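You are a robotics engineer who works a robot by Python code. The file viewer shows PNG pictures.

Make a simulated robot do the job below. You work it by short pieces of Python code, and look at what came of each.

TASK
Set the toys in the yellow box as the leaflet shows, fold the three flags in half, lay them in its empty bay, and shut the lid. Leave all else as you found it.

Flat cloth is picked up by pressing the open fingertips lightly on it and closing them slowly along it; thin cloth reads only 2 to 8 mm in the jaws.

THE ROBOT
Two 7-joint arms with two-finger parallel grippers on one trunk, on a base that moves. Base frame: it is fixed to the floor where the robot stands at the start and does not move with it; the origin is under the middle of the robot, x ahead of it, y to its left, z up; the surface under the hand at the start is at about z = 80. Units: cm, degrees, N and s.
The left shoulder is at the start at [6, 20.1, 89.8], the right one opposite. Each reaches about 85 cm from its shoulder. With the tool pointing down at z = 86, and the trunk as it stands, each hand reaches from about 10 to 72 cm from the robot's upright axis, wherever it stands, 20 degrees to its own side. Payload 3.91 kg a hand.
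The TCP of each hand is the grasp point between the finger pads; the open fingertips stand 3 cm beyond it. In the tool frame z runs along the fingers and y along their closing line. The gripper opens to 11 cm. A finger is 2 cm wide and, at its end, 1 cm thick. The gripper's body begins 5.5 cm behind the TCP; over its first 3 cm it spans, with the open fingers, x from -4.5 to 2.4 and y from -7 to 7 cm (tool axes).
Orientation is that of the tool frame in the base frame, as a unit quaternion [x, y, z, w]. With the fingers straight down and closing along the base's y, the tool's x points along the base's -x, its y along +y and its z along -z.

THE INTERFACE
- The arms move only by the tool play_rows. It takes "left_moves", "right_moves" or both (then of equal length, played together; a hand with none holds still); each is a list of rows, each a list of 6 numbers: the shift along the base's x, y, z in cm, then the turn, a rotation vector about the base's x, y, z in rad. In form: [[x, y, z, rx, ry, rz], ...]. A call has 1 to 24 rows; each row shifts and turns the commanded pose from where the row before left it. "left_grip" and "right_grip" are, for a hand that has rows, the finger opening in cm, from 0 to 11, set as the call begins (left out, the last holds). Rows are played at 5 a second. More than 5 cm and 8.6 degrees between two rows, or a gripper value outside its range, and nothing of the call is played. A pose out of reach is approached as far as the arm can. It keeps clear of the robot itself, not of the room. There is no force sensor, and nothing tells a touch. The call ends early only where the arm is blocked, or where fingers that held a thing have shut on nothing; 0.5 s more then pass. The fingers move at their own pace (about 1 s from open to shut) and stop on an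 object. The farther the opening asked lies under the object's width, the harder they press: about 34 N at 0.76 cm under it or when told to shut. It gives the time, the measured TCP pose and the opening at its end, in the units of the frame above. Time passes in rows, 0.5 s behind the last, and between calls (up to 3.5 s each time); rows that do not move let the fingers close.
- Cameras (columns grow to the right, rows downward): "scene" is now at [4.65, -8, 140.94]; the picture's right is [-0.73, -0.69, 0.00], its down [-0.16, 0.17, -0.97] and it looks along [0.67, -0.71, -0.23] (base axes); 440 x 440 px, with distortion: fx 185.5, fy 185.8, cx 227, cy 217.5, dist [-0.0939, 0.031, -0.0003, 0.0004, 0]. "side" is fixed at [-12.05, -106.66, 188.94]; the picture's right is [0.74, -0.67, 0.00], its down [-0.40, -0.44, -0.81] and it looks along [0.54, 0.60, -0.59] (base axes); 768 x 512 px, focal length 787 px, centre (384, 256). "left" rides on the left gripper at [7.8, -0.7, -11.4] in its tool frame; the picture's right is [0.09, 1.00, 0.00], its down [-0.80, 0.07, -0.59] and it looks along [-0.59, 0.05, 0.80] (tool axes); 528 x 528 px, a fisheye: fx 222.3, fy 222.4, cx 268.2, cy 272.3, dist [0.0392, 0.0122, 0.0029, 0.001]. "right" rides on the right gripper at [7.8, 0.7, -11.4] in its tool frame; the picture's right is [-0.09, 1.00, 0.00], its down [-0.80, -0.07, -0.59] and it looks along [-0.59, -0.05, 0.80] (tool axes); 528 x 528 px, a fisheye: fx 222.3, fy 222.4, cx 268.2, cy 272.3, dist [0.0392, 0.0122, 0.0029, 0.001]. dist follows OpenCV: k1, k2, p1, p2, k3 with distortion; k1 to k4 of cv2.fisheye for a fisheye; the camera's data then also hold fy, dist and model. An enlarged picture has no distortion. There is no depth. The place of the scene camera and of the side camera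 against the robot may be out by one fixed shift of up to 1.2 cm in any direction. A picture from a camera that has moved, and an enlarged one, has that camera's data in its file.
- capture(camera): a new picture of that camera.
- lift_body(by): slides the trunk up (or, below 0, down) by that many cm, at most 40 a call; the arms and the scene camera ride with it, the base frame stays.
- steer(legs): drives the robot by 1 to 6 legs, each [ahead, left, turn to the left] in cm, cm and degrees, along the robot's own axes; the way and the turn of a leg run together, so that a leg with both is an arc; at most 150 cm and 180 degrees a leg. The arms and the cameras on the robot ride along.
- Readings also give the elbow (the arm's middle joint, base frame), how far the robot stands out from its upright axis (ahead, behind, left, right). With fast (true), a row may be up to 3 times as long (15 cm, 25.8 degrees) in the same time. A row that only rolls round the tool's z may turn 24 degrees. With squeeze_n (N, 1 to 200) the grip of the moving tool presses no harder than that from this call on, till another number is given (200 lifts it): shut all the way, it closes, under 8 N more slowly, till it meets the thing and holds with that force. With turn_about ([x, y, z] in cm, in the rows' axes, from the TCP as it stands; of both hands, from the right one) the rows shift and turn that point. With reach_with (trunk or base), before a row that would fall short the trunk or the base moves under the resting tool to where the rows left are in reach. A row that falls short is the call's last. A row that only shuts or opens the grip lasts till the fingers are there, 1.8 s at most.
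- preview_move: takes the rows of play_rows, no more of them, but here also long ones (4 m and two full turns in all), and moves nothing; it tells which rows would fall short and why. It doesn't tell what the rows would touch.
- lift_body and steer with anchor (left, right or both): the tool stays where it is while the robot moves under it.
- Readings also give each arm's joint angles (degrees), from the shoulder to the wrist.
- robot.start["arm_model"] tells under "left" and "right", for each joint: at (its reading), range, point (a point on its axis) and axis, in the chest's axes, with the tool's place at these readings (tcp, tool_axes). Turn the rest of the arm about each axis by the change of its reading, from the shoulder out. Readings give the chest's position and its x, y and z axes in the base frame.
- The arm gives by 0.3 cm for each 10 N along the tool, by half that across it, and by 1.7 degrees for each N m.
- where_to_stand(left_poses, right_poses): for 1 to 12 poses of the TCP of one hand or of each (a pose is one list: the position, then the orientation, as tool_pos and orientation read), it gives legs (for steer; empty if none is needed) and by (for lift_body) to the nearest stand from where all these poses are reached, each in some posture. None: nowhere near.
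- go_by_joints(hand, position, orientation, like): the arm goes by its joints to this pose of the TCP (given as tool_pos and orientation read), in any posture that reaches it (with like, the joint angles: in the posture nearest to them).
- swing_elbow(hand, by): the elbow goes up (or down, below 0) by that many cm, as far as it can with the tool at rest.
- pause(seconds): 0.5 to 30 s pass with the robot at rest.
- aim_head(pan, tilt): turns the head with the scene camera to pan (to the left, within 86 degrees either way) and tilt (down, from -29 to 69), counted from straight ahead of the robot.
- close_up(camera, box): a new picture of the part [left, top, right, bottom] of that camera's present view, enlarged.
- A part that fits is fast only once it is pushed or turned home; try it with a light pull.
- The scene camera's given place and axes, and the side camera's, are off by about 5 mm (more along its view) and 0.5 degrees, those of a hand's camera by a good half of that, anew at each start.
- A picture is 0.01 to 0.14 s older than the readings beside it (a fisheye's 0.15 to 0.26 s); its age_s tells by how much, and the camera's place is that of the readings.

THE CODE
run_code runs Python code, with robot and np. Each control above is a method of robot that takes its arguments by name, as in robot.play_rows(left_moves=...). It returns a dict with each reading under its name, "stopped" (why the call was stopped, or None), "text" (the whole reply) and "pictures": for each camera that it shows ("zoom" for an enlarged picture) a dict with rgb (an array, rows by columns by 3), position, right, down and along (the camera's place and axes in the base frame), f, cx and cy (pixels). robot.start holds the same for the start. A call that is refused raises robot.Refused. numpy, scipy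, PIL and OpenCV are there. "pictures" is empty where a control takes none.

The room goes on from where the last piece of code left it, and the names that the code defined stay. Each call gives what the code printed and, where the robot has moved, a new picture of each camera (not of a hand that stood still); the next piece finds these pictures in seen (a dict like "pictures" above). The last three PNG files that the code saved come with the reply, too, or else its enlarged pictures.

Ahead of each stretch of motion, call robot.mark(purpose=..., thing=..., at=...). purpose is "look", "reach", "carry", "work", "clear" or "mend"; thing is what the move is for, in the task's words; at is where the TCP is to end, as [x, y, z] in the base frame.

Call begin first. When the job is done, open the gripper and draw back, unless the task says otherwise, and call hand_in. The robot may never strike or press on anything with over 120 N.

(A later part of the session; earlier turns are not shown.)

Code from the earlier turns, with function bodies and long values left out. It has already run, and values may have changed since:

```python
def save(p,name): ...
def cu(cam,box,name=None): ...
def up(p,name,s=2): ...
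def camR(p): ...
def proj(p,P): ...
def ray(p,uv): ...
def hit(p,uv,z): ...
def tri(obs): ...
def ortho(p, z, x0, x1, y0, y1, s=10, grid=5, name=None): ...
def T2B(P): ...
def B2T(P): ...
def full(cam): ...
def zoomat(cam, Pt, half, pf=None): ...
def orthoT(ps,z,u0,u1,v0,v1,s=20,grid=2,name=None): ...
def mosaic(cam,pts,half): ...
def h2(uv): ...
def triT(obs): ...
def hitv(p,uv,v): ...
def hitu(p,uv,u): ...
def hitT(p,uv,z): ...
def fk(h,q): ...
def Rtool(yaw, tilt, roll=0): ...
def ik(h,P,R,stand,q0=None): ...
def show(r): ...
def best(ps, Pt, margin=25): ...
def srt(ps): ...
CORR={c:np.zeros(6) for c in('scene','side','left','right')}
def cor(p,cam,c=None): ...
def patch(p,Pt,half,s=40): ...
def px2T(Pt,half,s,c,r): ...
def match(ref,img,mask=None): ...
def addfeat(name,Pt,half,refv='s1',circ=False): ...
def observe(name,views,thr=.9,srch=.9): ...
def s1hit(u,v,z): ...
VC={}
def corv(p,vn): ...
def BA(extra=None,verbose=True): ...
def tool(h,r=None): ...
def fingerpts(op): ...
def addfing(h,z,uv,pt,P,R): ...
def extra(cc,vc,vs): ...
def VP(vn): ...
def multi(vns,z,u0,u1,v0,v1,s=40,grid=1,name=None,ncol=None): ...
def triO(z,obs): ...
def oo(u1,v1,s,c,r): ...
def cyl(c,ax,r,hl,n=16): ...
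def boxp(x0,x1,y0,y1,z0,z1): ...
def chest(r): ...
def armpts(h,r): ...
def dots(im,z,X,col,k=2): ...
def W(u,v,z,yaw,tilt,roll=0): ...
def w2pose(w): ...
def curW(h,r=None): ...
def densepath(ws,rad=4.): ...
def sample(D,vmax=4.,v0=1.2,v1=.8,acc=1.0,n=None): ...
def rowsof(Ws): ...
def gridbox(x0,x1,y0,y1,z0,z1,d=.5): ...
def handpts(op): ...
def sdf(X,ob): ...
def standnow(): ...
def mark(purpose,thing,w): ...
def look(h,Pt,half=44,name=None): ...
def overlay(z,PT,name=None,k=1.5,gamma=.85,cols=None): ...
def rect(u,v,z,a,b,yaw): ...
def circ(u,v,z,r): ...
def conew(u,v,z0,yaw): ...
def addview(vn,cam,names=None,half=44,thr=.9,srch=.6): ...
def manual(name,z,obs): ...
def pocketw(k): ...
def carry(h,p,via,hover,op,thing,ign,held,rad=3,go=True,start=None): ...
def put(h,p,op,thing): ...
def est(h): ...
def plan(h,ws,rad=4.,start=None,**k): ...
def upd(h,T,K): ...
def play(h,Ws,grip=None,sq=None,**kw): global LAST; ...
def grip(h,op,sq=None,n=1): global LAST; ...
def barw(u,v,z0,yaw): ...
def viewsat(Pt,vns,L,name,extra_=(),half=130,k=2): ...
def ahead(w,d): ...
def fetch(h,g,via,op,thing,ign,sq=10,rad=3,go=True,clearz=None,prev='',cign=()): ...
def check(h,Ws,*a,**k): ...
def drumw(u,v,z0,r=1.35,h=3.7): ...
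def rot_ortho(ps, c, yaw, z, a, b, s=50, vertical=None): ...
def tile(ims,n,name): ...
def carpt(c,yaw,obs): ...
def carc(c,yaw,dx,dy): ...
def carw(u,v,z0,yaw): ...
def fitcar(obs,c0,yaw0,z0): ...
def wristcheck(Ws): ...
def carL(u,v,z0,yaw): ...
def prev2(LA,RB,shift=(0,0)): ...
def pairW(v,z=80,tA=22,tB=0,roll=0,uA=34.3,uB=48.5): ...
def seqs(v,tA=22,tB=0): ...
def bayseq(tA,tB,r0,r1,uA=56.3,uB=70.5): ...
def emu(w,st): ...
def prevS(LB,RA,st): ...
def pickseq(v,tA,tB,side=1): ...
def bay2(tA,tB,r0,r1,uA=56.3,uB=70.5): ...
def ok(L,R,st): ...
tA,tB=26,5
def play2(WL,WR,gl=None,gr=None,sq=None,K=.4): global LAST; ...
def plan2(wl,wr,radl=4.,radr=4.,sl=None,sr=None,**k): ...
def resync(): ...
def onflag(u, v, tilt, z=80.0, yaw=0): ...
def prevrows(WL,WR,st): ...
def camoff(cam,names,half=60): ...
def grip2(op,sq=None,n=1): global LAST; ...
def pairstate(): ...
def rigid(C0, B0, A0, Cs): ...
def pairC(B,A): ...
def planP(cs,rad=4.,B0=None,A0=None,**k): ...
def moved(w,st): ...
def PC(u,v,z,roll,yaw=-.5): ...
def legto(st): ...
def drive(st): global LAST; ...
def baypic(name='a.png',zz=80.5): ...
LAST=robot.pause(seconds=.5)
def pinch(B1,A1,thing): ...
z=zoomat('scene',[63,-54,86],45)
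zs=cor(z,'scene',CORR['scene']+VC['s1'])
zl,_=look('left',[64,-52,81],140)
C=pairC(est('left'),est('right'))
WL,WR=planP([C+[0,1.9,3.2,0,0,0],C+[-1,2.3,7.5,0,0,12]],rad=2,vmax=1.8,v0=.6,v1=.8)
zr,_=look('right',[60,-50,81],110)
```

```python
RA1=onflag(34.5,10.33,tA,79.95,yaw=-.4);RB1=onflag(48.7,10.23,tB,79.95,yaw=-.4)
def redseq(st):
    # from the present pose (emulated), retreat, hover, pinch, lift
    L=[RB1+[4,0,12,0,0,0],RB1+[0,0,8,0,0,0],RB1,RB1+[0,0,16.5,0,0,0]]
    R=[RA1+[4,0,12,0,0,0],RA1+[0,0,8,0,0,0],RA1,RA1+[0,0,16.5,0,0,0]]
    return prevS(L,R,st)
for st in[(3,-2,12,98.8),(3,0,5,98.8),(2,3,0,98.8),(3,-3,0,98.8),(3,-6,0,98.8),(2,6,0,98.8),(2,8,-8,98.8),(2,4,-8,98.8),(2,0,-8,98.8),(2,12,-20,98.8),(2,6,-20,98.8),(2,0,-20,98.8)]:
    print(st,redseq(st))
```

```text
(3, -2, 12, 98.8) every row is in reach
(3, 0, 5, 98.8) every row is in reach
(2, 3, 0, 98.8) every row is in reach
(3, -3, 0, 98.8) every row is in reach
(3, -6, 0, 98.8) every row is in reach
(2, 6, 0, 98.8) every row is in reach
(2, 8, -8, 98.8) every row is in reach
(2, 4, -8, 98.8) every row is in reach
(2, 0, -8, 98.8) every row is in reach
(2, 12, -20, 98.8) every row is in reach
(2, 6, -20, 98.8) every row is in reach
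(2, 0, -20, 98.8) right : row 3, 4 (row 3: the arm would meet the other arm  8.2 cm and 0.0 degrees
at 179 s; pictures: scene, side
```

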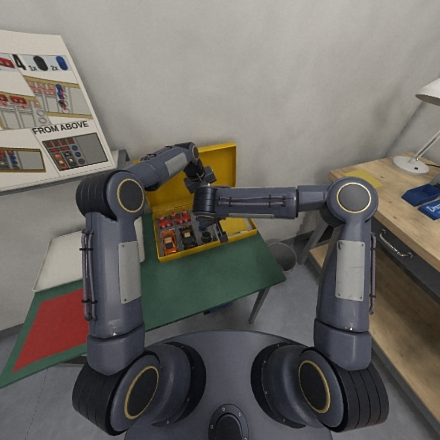

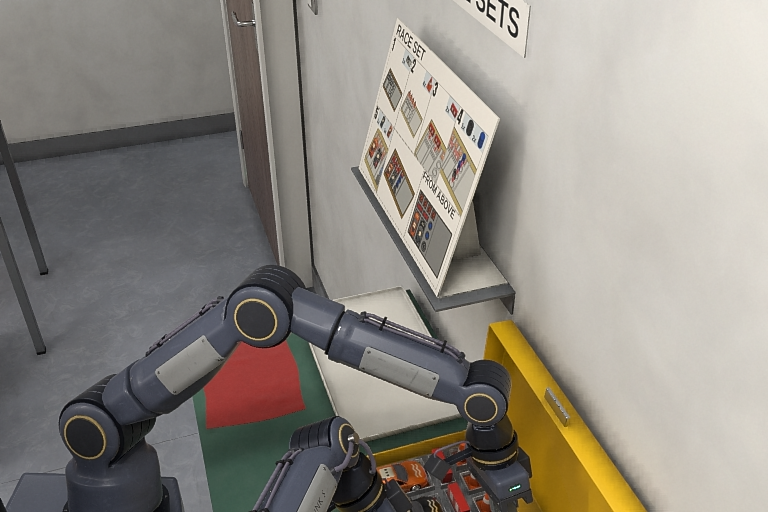

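```python
ST=(0.5,-2,2,98.8)
print(redseq(ST))
Bt=emu(RB1+[0,0,9,0,0,0],ST);At=emu(RA1+[0,0,9,0,0,0],ST)
print(Bt,At,est('left'),est('right'))
WL,WR=plan2([est('left')+[-6,1,2.5,-4,0,8],Bt],[est('right')+[-6,2,2.5,-4,0,8],At],6,6,vmax=4,v0=.9,v1=1.)
print(len(WL));print(robot.preview_move(left_moves=rowsof(WL),right_moves=rowsof(WR))['text'])
check('left',WL,5.4);check('right',WR,5.4)
print(np.round(np.c_[WL,WR],1))
```

```text
every row is in reach
[ 54.63 -36.33  89.08 -23.18   5.     0.  ] [ 41.83 -30.85  89.43 -23.18  26.     0.  ] [ 69.56 -44.83  90.34   0.2    5.   -18.  ] [ 55.64 -44.77  90.66   0.2   26.   -18.  ]
9
every row is in reach
rows 24 ik err 0.0 q [-25.  33.  -9.  95. -19.  55.  26.] {}
rows 24 ik err 0.0 q [-20.  58.  59. 108. -80.  83. 113.] {}
[[ 69.6 -44.8  90.3   0.2   5.  -18.   55.6 -44.8  90.7   0.2  26.  -18. ]
 [ 68.5 -44.7  90.8  -0.5   5.  -16.6  54.5 -44.4  91.1  -0.6  26.  -16.5]
 [ 66.7 -44.2  91.3  -2.    5.  -14.3  52.6 -43.6  91.8  -2.1  26.  -14. ]
 [ 64.3 -43.3  91.8  -4.7   5.  -11.1  50.1 -41.9  92.2  -5.   26.  -10.6]
 [ 61.3 -41.8  91.6  -9.1   5.   -7.6  47.4 -39.3  92.   -9.5  26.   -7.2]
 [ 58.8 -39.8  90.8 -14.1   5.   -4.7  45.4 -36.3  91.1 -14.3  26.   -4.6]
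 [ 56.9 -38.2  90.  -18.3   5.   -2.5  43.7 -33.8  90.3 -18.4  26.   -2.4]
 [ 55.5 -37.1  89.4 -21.3   5.   -1.   42.6 -32.   89.8 -21.4  26.   -0.9]
 [ 54.6 -36.3  89.1 -23.2   5.    0.   41.8 -30.8  89.4 -23.2  26.    0. ]]
at 179 s; pictures: scene, side
```

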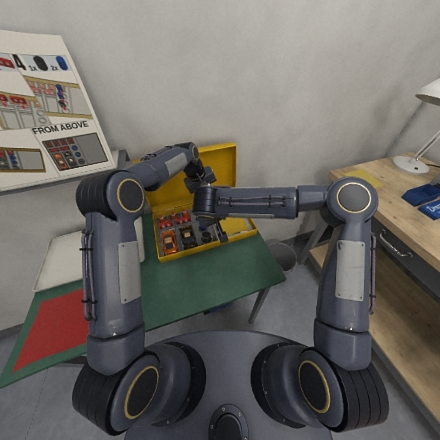

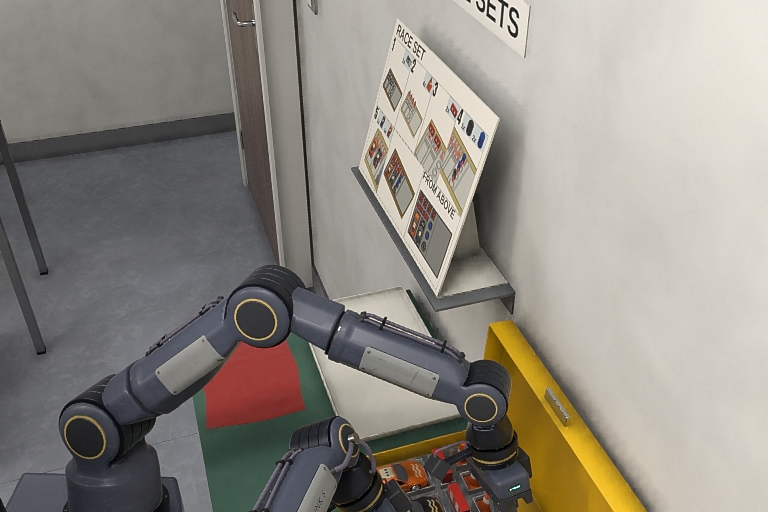

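```python
Bt=emu(RB1+[0,0,10,0,0,0],ST);At=emu(RA1+[0,0,10,0,0,0],ST)
WL,WR=plan2([est('left')+[-6,1,2.,-4,0,8],Bt],[est('right')+[-6,2,2.,-4,0,8],At],6,6,vmax=4,v0=.9,v1=1.)
mark('reach','red flag',RB1)
ok=play2(WL,WR,gl=5.4,gr=5.4,K=0)
if ok: drive(ST)
z=zoomat('side',[42,10,80],60);up(z,'a.png',1)
zl,_=look('left',[42,10,80],170);up(zl,'b.png')
zr,_=look('right',[40,10,80],150);up(zr,'c.png')
```

```text
left at [ 54.65 -36.27  90.12 -23.52   4.98   0.03] err [ 0.02  0.06  0.04 -0.34 -0.02  0.03] open 5.42 q [-25.2, 31.7, -8.5, 94.2, -19.2, 57.1, 25.2] elbow [ 33.89 -15.24 128.4 ]
right at [ 41.81 -30.84  90.46 -23.5   26.05   0.06] err [-0.02  0.01  0.04 -0.32  0.05  0.06] open 5.42 q [-19.9, 56.5, 59.8, 106.8, -79.1, 84.3, 112.8] elbow [ 29.33 -56.73 119.7 ]
t 181.1 chest z 98.8
leg [-9.26, 25.88, 22.78]
None
left [48.79 10.28 90.11 -0.62  4.9   0.1 ]
right [34.87 10.36 90.48 -0.62 25.98  0.07]
stand [ 0.48 -1.94  1.95 98.8 ]
at 183 s; pictures: scene, right, left, side, a.png, b.png, c.png
```

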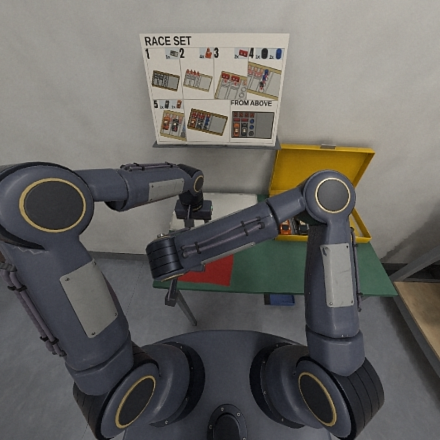

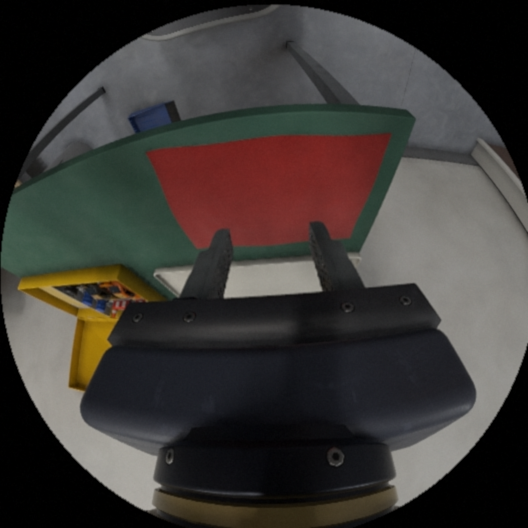

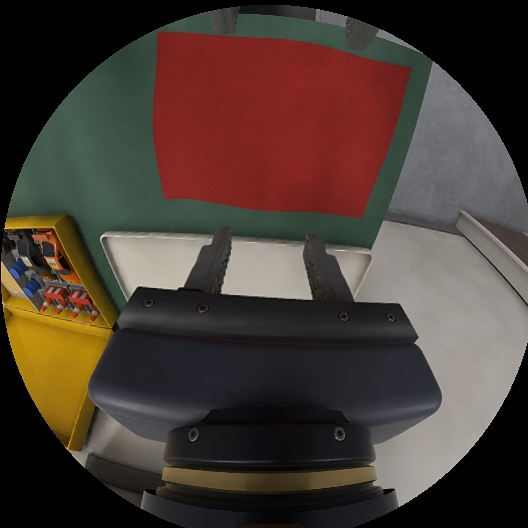

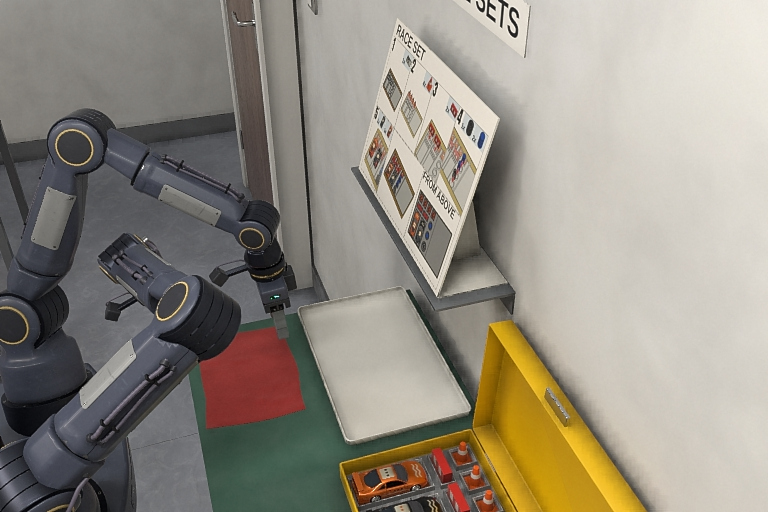

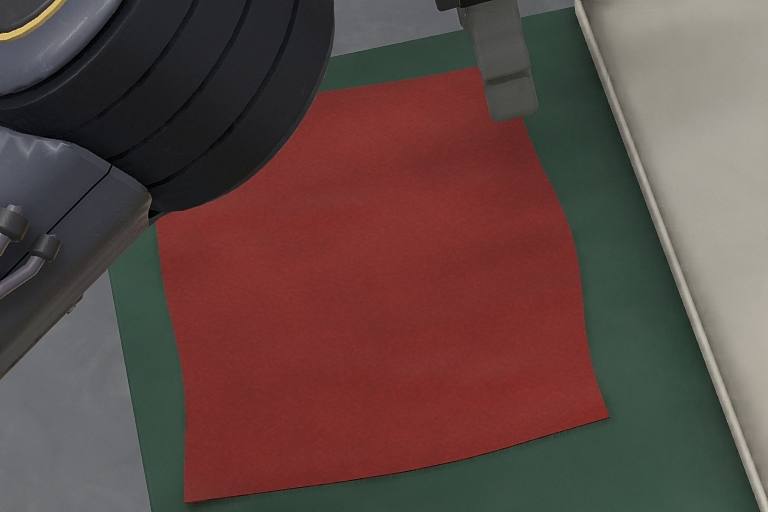

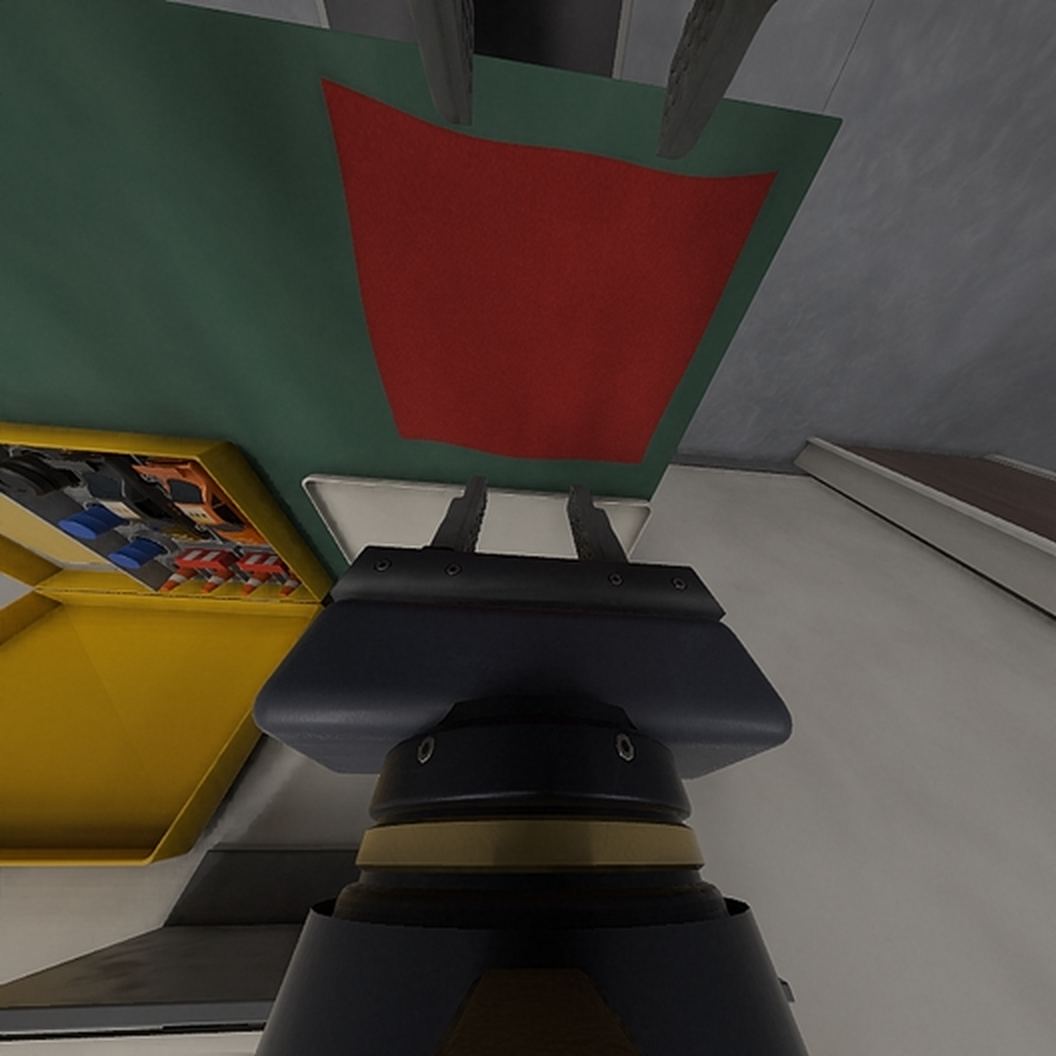

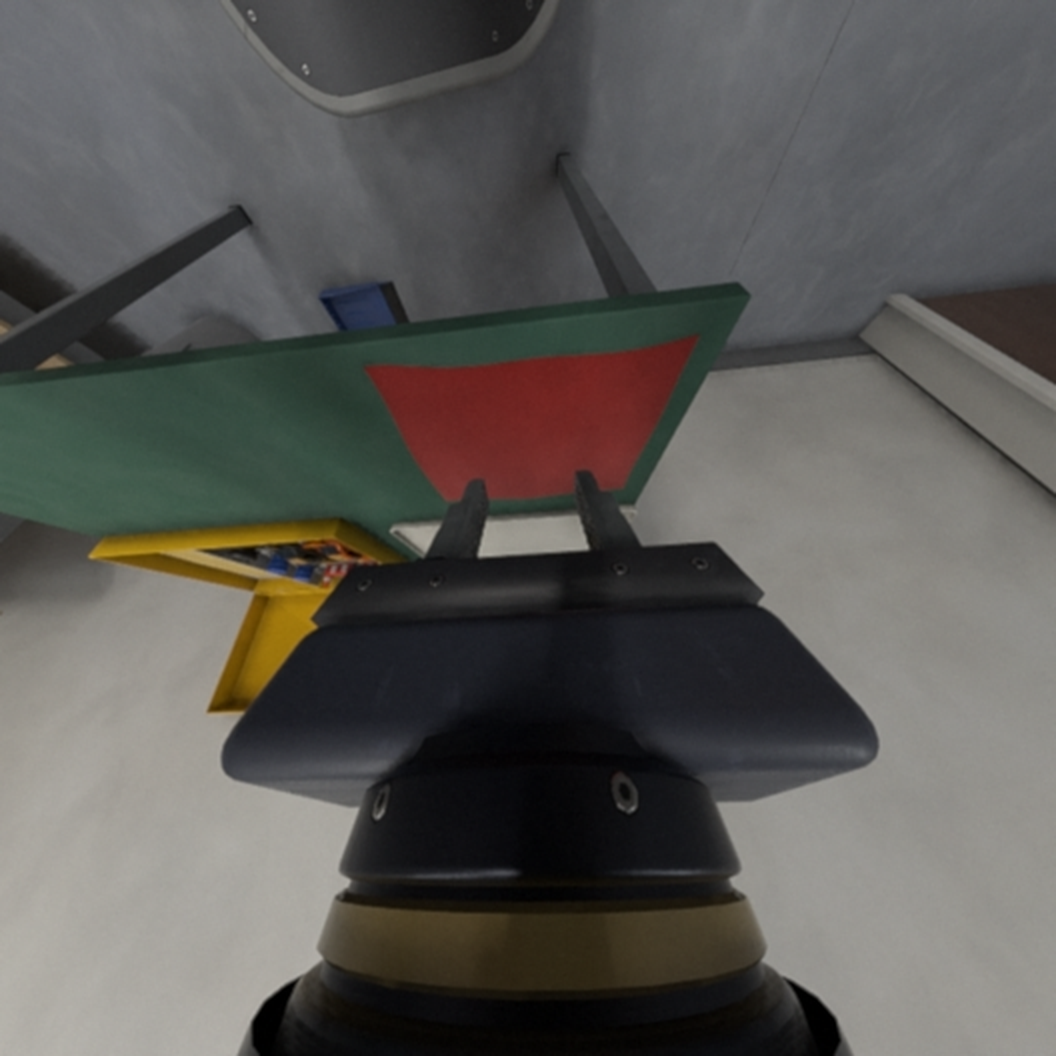

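```python
cl=np.array([hitT(zl,(x/2,y/2),80.1) for x,y in[(321,78),(779,171),(642,462),(400,436)]]);print(cl)
cr=np.array([hitT(zr,(x/2,y/2),80.1) for x,y in[(366,366),(699,336)]]);print(cr)
print('near mid',cl[:2].mean(0),cr.mean(0),'far mid',cl[2:].mean(0))
tile([orthoT([zl],80.1,28,56,-5,26,25,2),orthoT([zr],80.1,28,56,-5,26,25,2)],2,'a.png')
```

```text
[[31.7  -1.51 80.1 ]
 [32.47 23.24 80.1 ]
 [50.46 22.38 80.1 ]
 [49.75 -2.27 80.1 ]]
[[31.8  -1.23 80.1 ]
 [32.58 23.2  80.1 ]]
near mid [32.08 10.86 80.1 ] [32.19 10.99 80.1 ] far mid [50.1  10.05 80.1 ]
at 183 s; pictures: a.png
```

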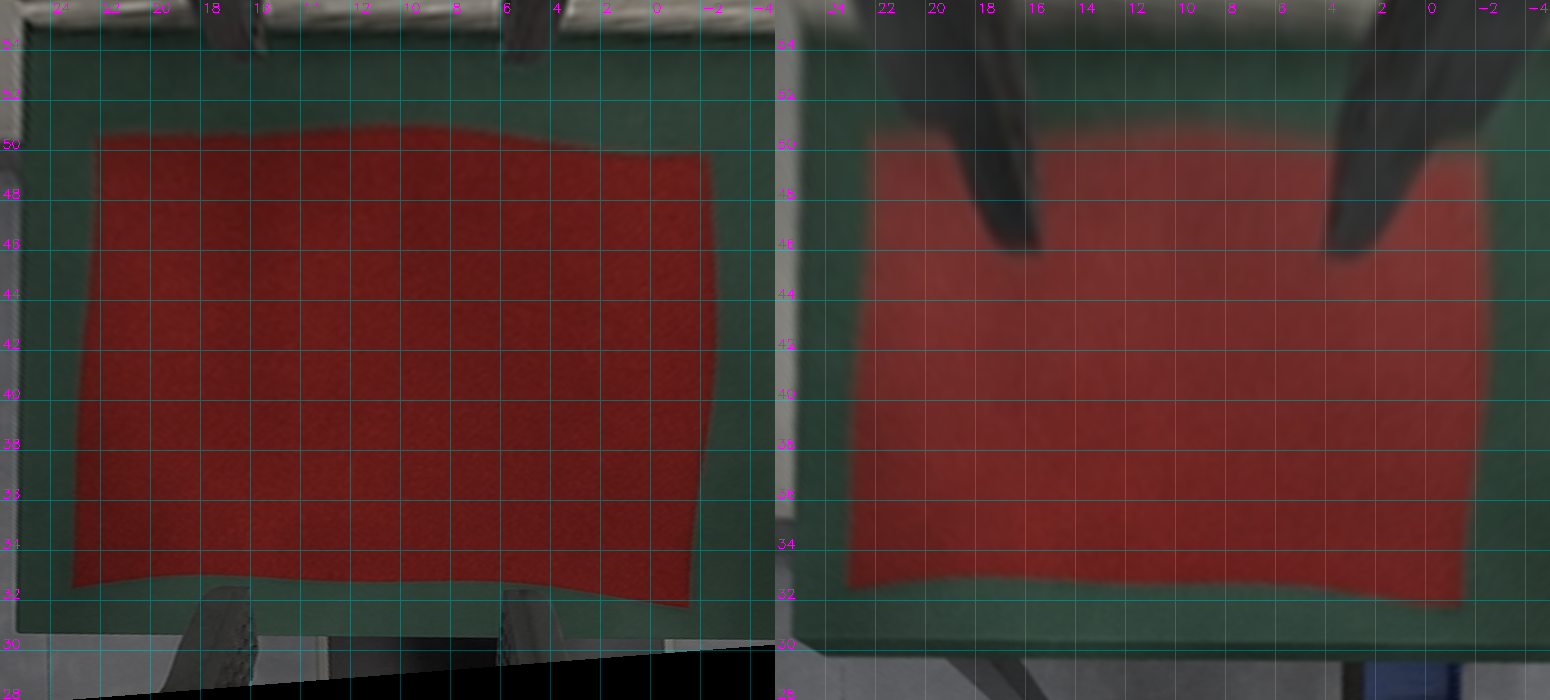

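```python
RA1=onflag(34.5,10.66,tA,79.95,yaw=-2.3);RB1=onflag(48.7,10.04,tB,79.95,yaw=-2.3)
WL,WR=plan2([RB1+[0,0,1.5,0,0,0]],[RA1+[0,0,1.5,0,0,0]],vmax=2.5,v0=.9,v1=.5)
print(len(WL));print(robot.preview_move(left_moves=rowsof(WL),right_moves=rowsof(WR))['text'])
mark('reach','red flag',RB1)
play2(WL,WR)
pf=full('left');Z=[cor(p,'left') for p in[pf,zoomat('left',[36,10,80],120,pf)]]
pr=full('right');Zr=[cor(p,'right') for p in[pr,zoomat('right',[35,10,80],200,pr)]]
tile([orthoT(Z,80.1,28,56,-5,26,25,2),orthoT(Zr,80.1,28,56,-5,26,25,2)],2,'a.png')
```

```text
6
every row is in reach
left at [48.73 10.02 81.54 -2.13  5.14  0.1 ] err [-0.03 -0.02  0.    0.17  0.14  0.1 ] open 5.42 q [-22.5, 39.9, -9.6, 99.3, -21.1, 43.2, 26.0] elbow [ 25.56  20.04 126.  ]
right at [34.81 10.63 81.9  -2.09 25.85 -0.1 ] err [-0.04 -0.03  0.01  0.21 -0.15 -0.1 ] open 5.42 q [-21.2, 65.5, 51.5, 109.7, -88.8, 78.8, 122.3] elbow [ 35.45 -15.33 115.8 ]
t 184.9 chest z 98.76
at 185 s; pictures: scene, right, left, side, a.png
```

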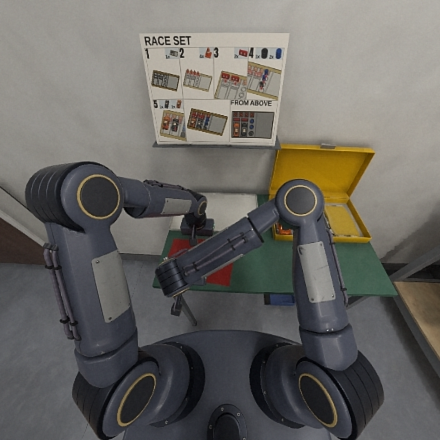

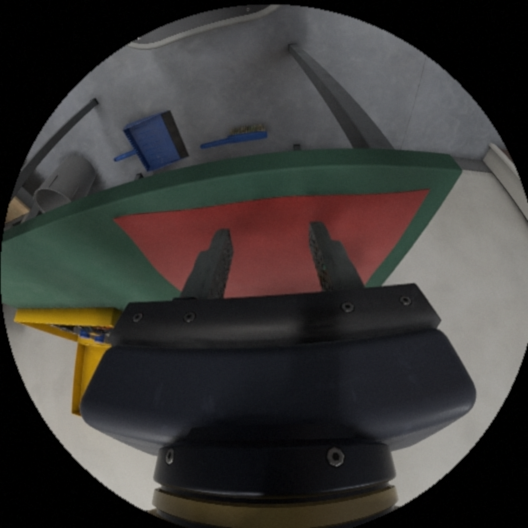

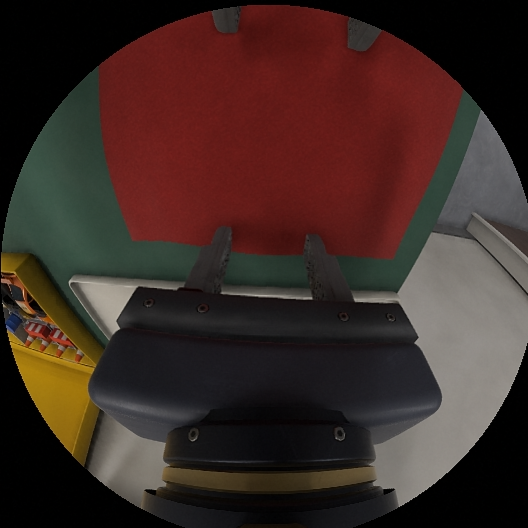

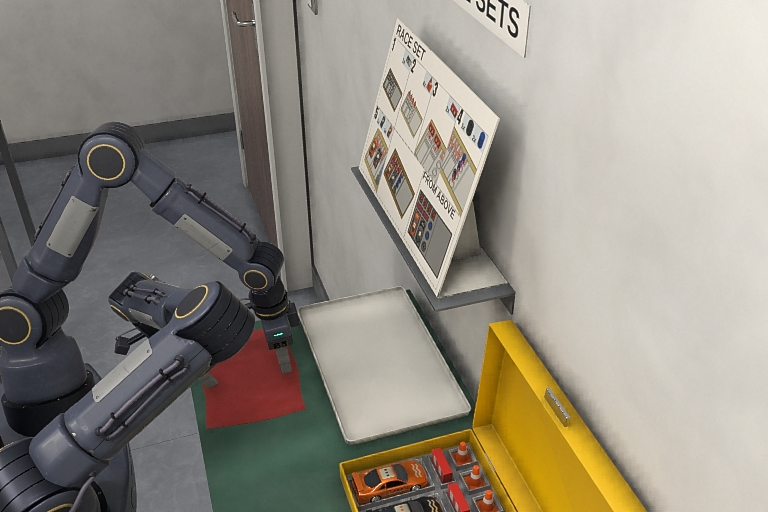

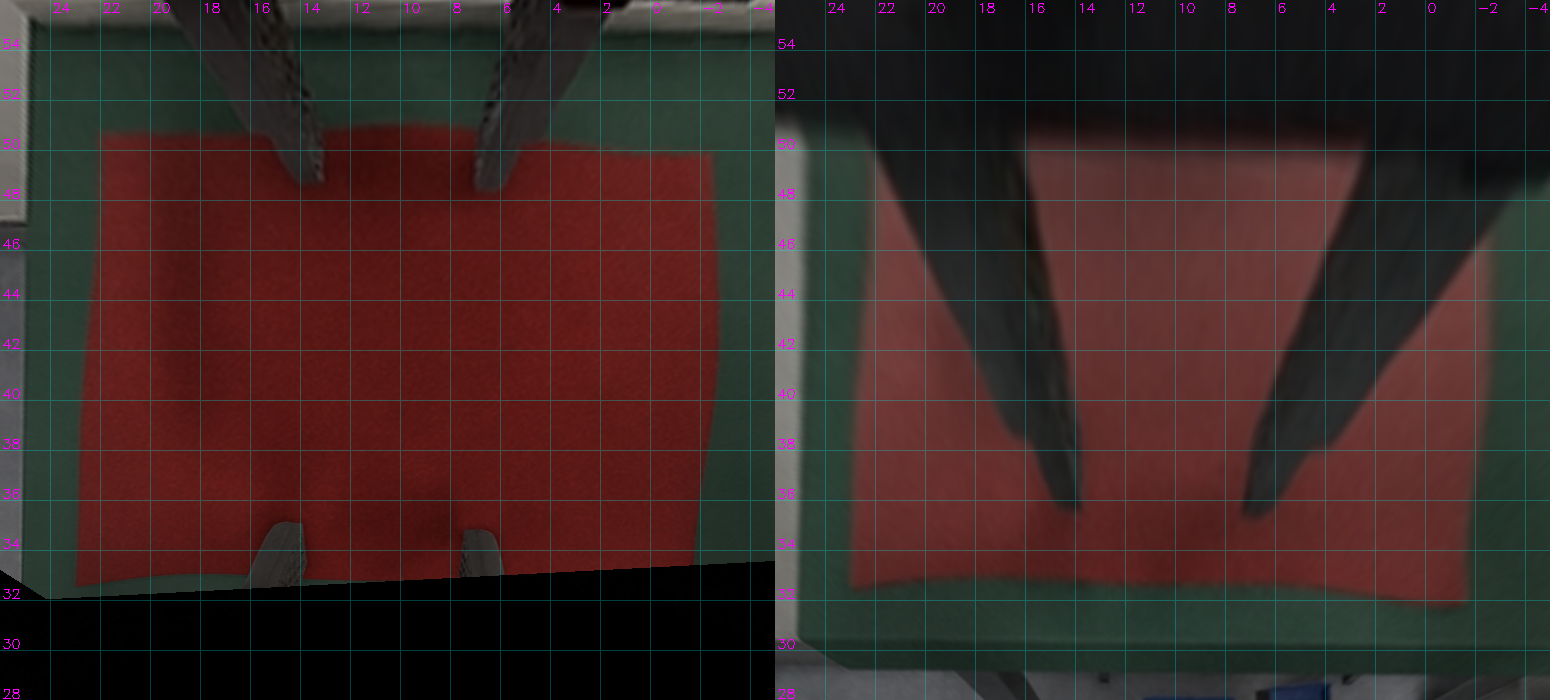

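```python
RA1=onflag(34.5,10.5,tA,79.95,yaw=-2.6);RB1=onflag(48.7,9.8,tB,79.95,yaw=-2.6)
pinch(RB1,RA1,'red flag')
```

```text
left at [48.74  9.84 80.16 -2.6   5.03  0.1 ] err [-0.03  0.04  0.12  0.    0.03  0.1 ] open 5.42 q [-22.2, 41.7, -9.7, 99.5, -21.4, 41.2, 25.9] elbow [ 26.34  19.73 125.4 ]
right at [34.9  10.48 80.55 -2.7  26.   -0.05] err [ 0.05 -0.02  0.17 -0.1   0.   -0.05] open 5.42 q [-21.3, 66.8, 49.8, 110.0, -90.4, 77.8, 124.0] elbow [ 35.7  -14.89 115.2 ]
t 185.9 chest z 98.78
open 0.22 0.22 None dev [-0.03 -0.06  0.12 -0.15 -0.25 -0.2 ] [ 0.   -0.05  0.16 -0.35  0.37 -0.03] t 190.4
open 0.22 0.22 None dev [-0.03 -0.06  0.12 -0.15 -0.25 -0.2 ] [ 0.   -0.05  0.16 -0.35  0.37 -0.03] t 190.7
at 191 s; pictures: scene, right, left, side, a.png, b.png
```

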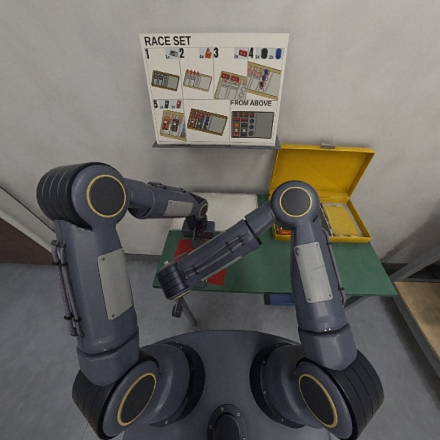

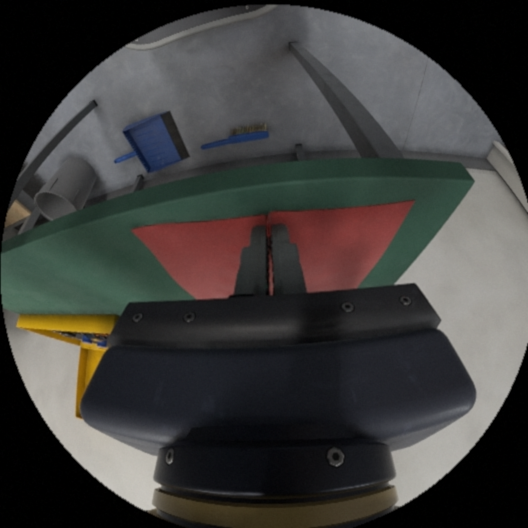

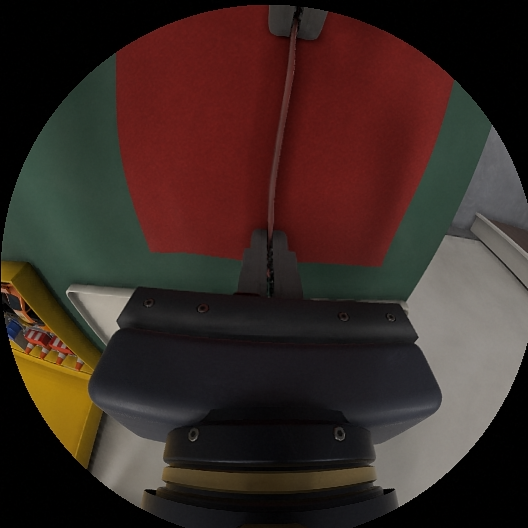

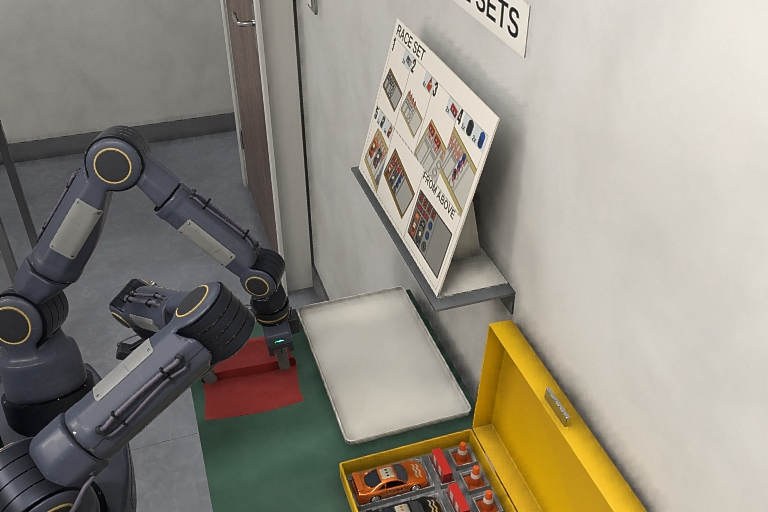

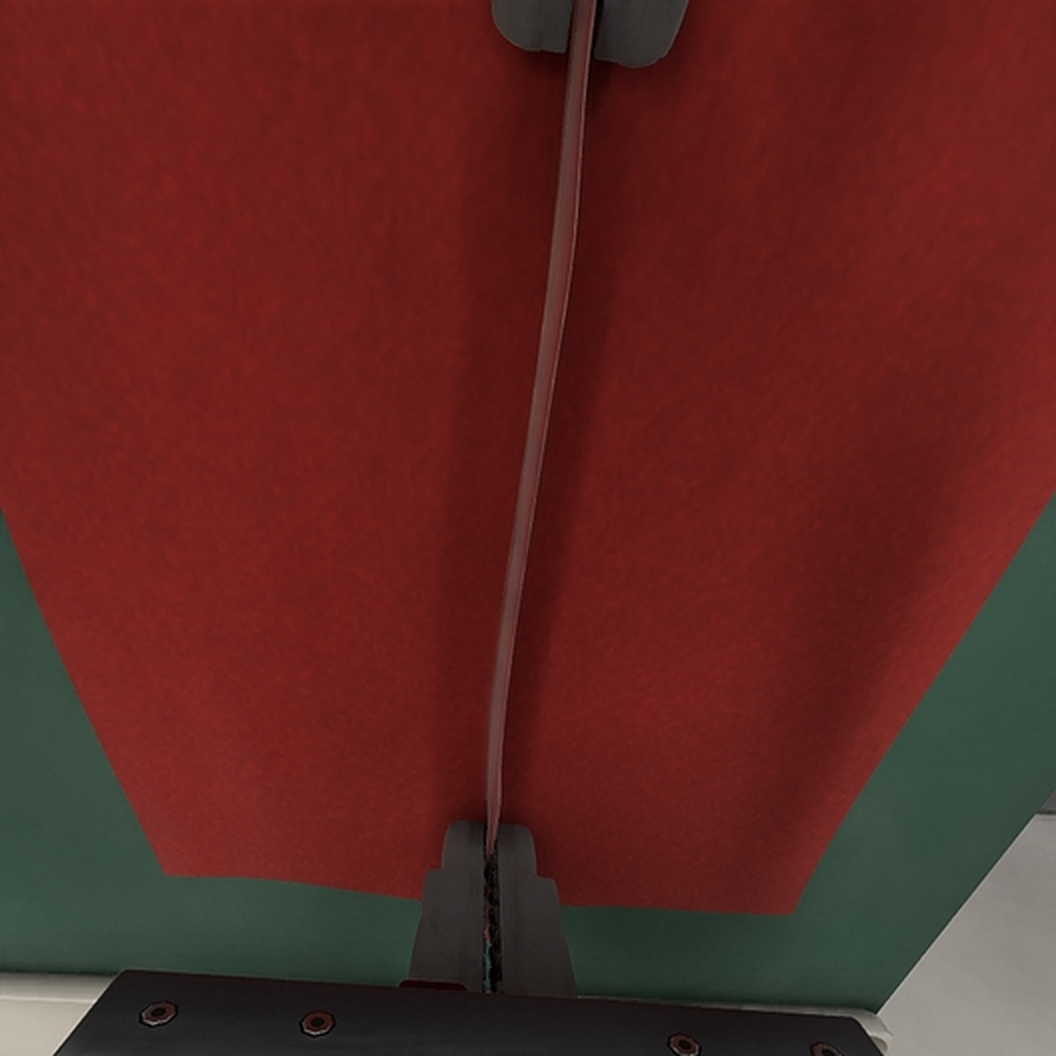

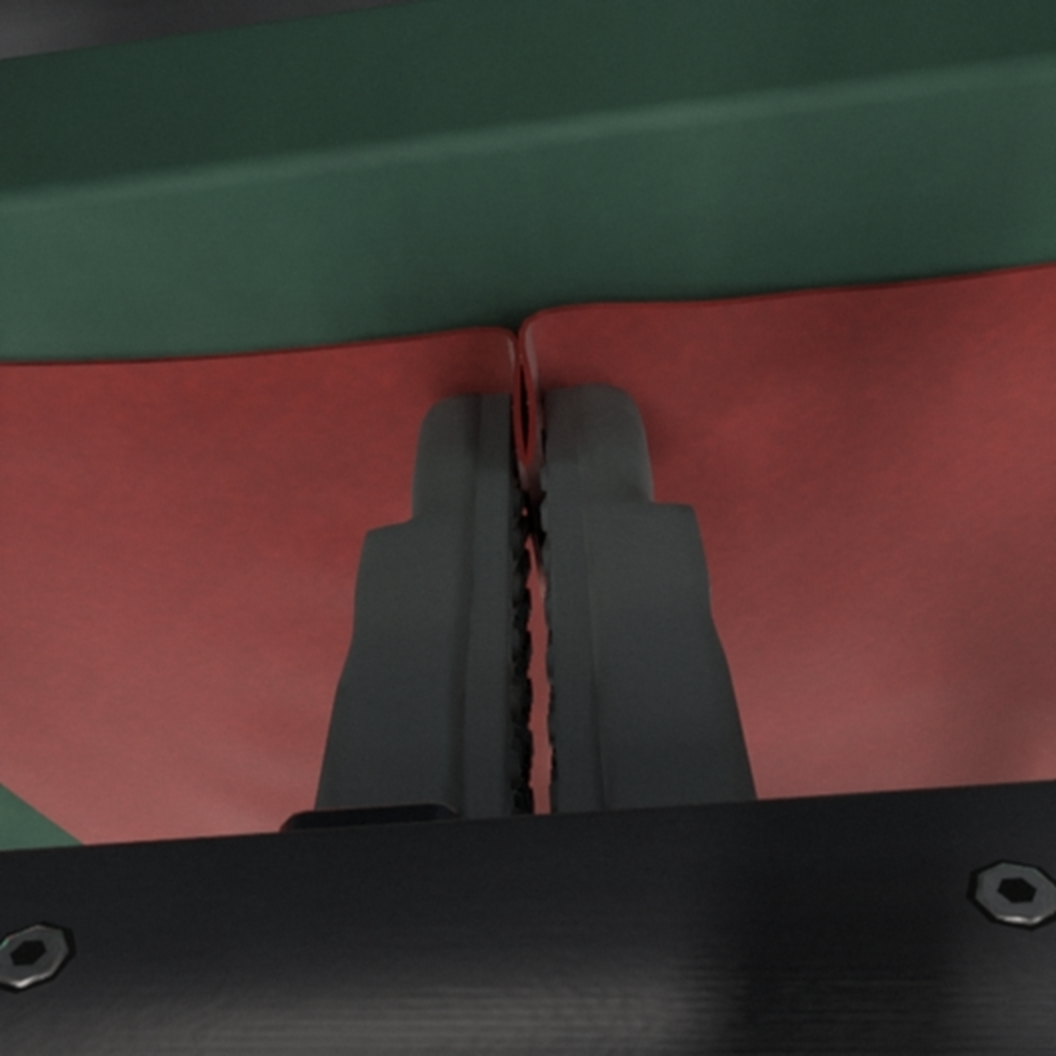

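```python
C=pairC(est('left'),est('right'));print(C)
WL,WR=planP([C+[0,0,18,0,0,0]],vmax=1.8,acc=.4,v0=.5,v1=.6)
print(len(WL));print(robot.preview_move(left_moves=rowsof(WL),right_moves=rowsof(WR))['text'])
mark('carry','red flag',WL[-1])
play2(WL,WR,K=0)
z=zoomat('side',[42,10,92],70);up(z,'a.png',1)
SB=(4.8,-28.6,-19.7,98.8)
B0,A0=moved(est('left'),SB),moved(est('right'),SB);print(B0,A0,pairC(B0,A0))
cs=[PC(54,-46,98,-11,-12),PC(63.6,-56.3,97.2,-26),PC(63.6,-56.6,93,-28),PC(63.6,-56.3,91.3,-28.5),PC(63.6,-51.7,87.2,-30),PC(63.6,-47.1,83.3,-30)]
LL,RR=rigid(pairC(B0,A0),B0,A0,cs);print(prevS(LL,RR,SB))
```

```text
[41.81 10.15 80.21 -2.88  0.    0.  ]
14
every row is in reach
left at [48.76  9.8  98.05 -2.72  4.83 -0.06] err [-0.01  0.    0.01 -0.12 -0.17 -0.06] open 0.22 q [-27.5, 27.1, -6.7, 85.9, -18.0, 70.7, 22.4] elbow [ 19.2   22.42 129.5 ]
right at [34.87 10.48 98.41 -2.46 25.88 -0.13] err [ 0.02 -0.02  0.02  0.14 -0.12 -0.13] open 0.22 q [-22.0, 50.0, 64.0, 98.2, -70.8, 91.5, 105.4] elbow [ 30.92 -19.46 122.6 ]
t 193.9 chest z 98.82
[ 54.03 -35.48  98.02 -24.24   5.     0.  ] [ 41.35 -29.7   98.37 -24.24  26.     0.  ] [ 47.69 -32.59  98.19 -24.51   0.     0.  ]
every row is in reach
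at 194 s; pictures: scene, right, left, side, a.png
```

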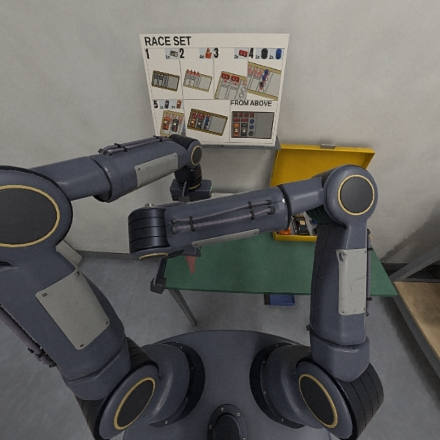

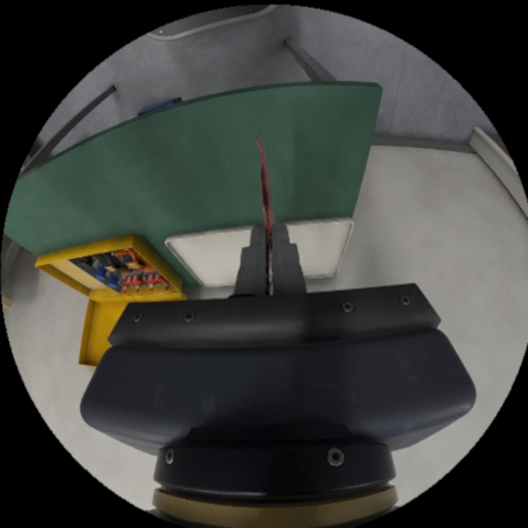

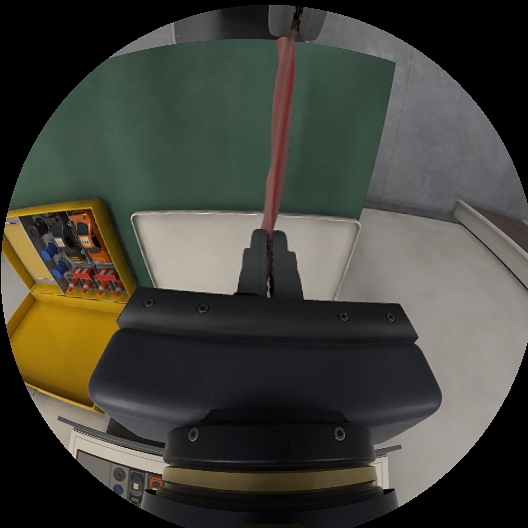

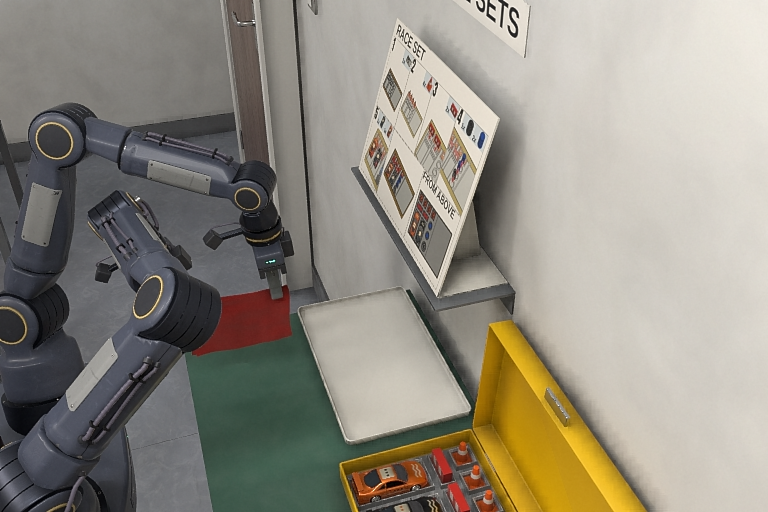

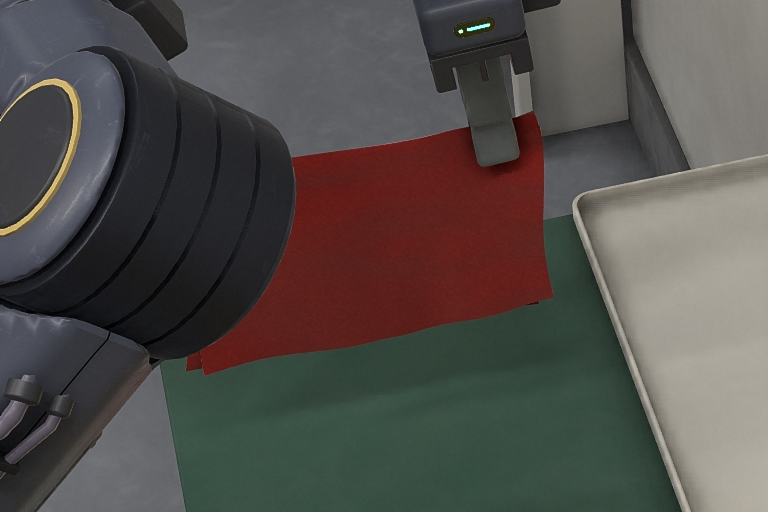

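```python
mark('carry','red flag',B0)
drive(SB)
print(LAST['left_opening'],LAST['right_opening'])
WL,WR=planP([PC(54,-46,98,-11,-12),PC(63.6,-56.2,97.4,-26),PC(63.6,-56.5,93.2,-28)],rad=[8,3],vmax=2.6,acc=.4,v0=.7,v1=.5)
print(len(WL));print(robot.preview_move(left_moves=rowsof(WL),right_moves=rowsof(WR))['text'])
check('left',WL,0.2);check('right',WR,0.2)
print(np.round((WL+WR)/2,1))
```

```text
leg [8.44, -25.81, -21.64]
None
left [ 54.04 -35.18  98.1  -24.14   4.82  -0.14]
right [ 41.34 -29.45  98.44 -24.45  26.41   0.05]
stand [  4.82 -28.42 -19.6   98.82]
0.19 0.22
17
every row is in reach
rows 48 ik err 0.0 q [-18.  71.  -0.  24.   1.  71.  36.] {}
rows 48 ik err 0.0 q [  8.  51.  55.  93. -94.  81.  46.] {}
[[ 47.7 -32.3  98.3 -24.3  15.6  -0. ]
 [ 48.1 -33.1  98.3 -23.6  15.6  -0.7]
 [ 48.6 -34.3  98.2 -22.5  15.6  -1.7]
 [ 49.3 -35.9  98.2 -21.1  15.6  -2.9]
 [ 50.2 -37.8  98.2 -19.3  15.6  -4.5]
 [ 51.3 -40.1  98.1 -17.3  15.6  -6.3]
 [ 52.5 -42.5  98.1 -15.1  15.6  -8.4]
 [ 53.9 -44.8  98.  -12.9  15.6 -10.7]
 [ 55.4 -47.   97.9 -10.7  15.6 -13.1]
 [ 57.  -49.1  97.8  -8.5  15.6 -15.7]
 [ 58.8 -51.1  97.7  -6.2  15.6 -18.5]
 [ 60.7 -53.1  97.6  -4.   15.6 -21.4]
 [ 62.3 -54.8  97.4  -2.1  15.6 -24. ]
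 [ 63.3 -55.9  96.3  -0.9  15.6 -26. ]
 [ 63.6 -56.4  95.   -0.5  15.6 -27.1]
 [ 63.6 -56.5  93.9  -0.5  15.6 -27.7]
 [ 63.6 -56.5  93.2  -0.5  15.6 -28. ]]
at 196 s; pictures: scene, right, left, side
```

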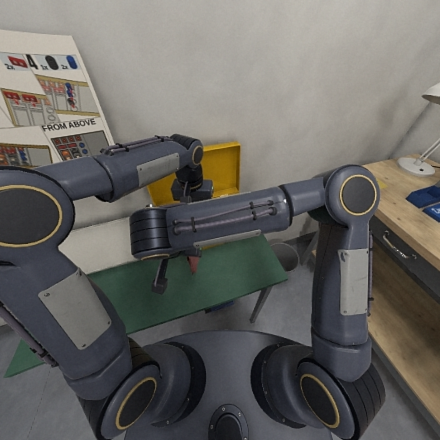

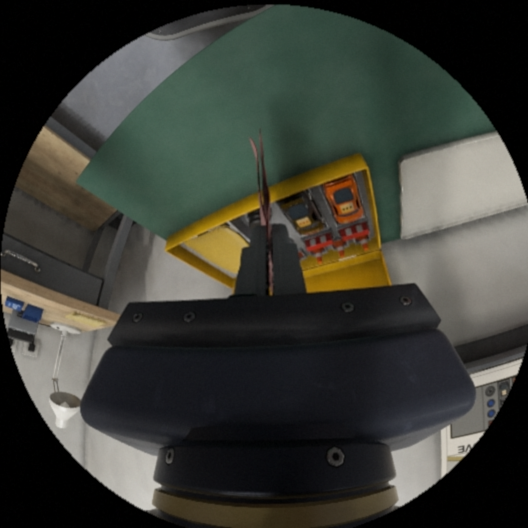

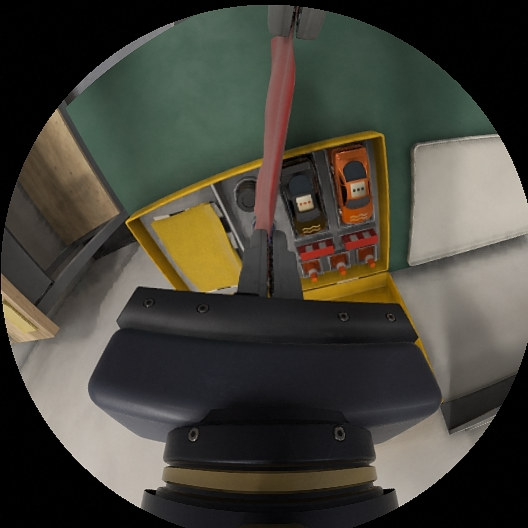

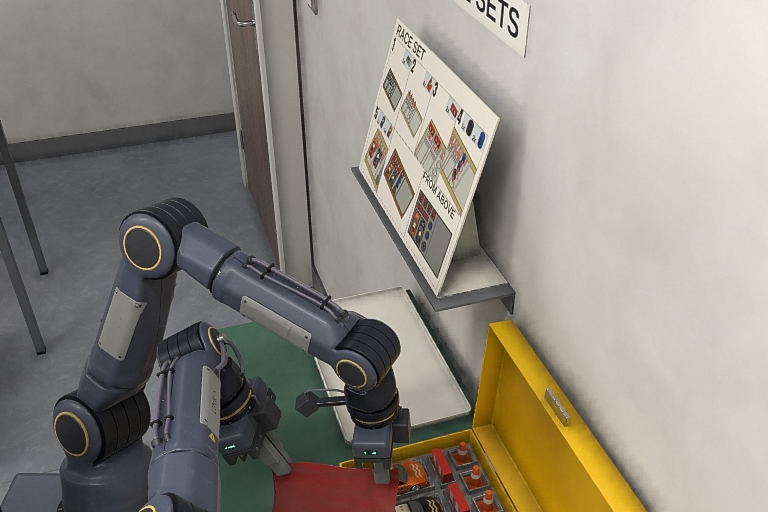

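```python
mark('carry','red flag',WL[-1])
play2(WL,WR,K=0)
z=zoomat('scene',[63,-54,86],45);up(z,'a.png')
zr,_=look('right',[58,-56,84],110);up(zr,'b.png')
zl,_=look('left',[64,-56,84],130);up(zl,'c.png')
```

```text
left at [ 70.63 -56.85  93.01  -0.46   4.73 -27.68] err [ 0.07 -0.21 -0.04 -0.1  -0.09  0.42] open 0.22 q [-18.0, 70.5, -0.5, 23.6, 1.0, 71.6, 35.4] elbow [ 43.85 -26.74 112.8 ]
right at [ 56.68 -56.52  93.26  -0.71  26.38 -27.81] err [ 0.04 -0.16 -0.09 -0.05 -0.03  0.09] open 0.22 q [7.3, 50.4, 54.8, 93.3, -93.9, 80.8, 45.9] elbow [ 24.39 -68.   117.9 ]
t 200.2 chest z 98.8
at 201 s; pictures: scene, right, left, side, a.png, b.png, c.png
```

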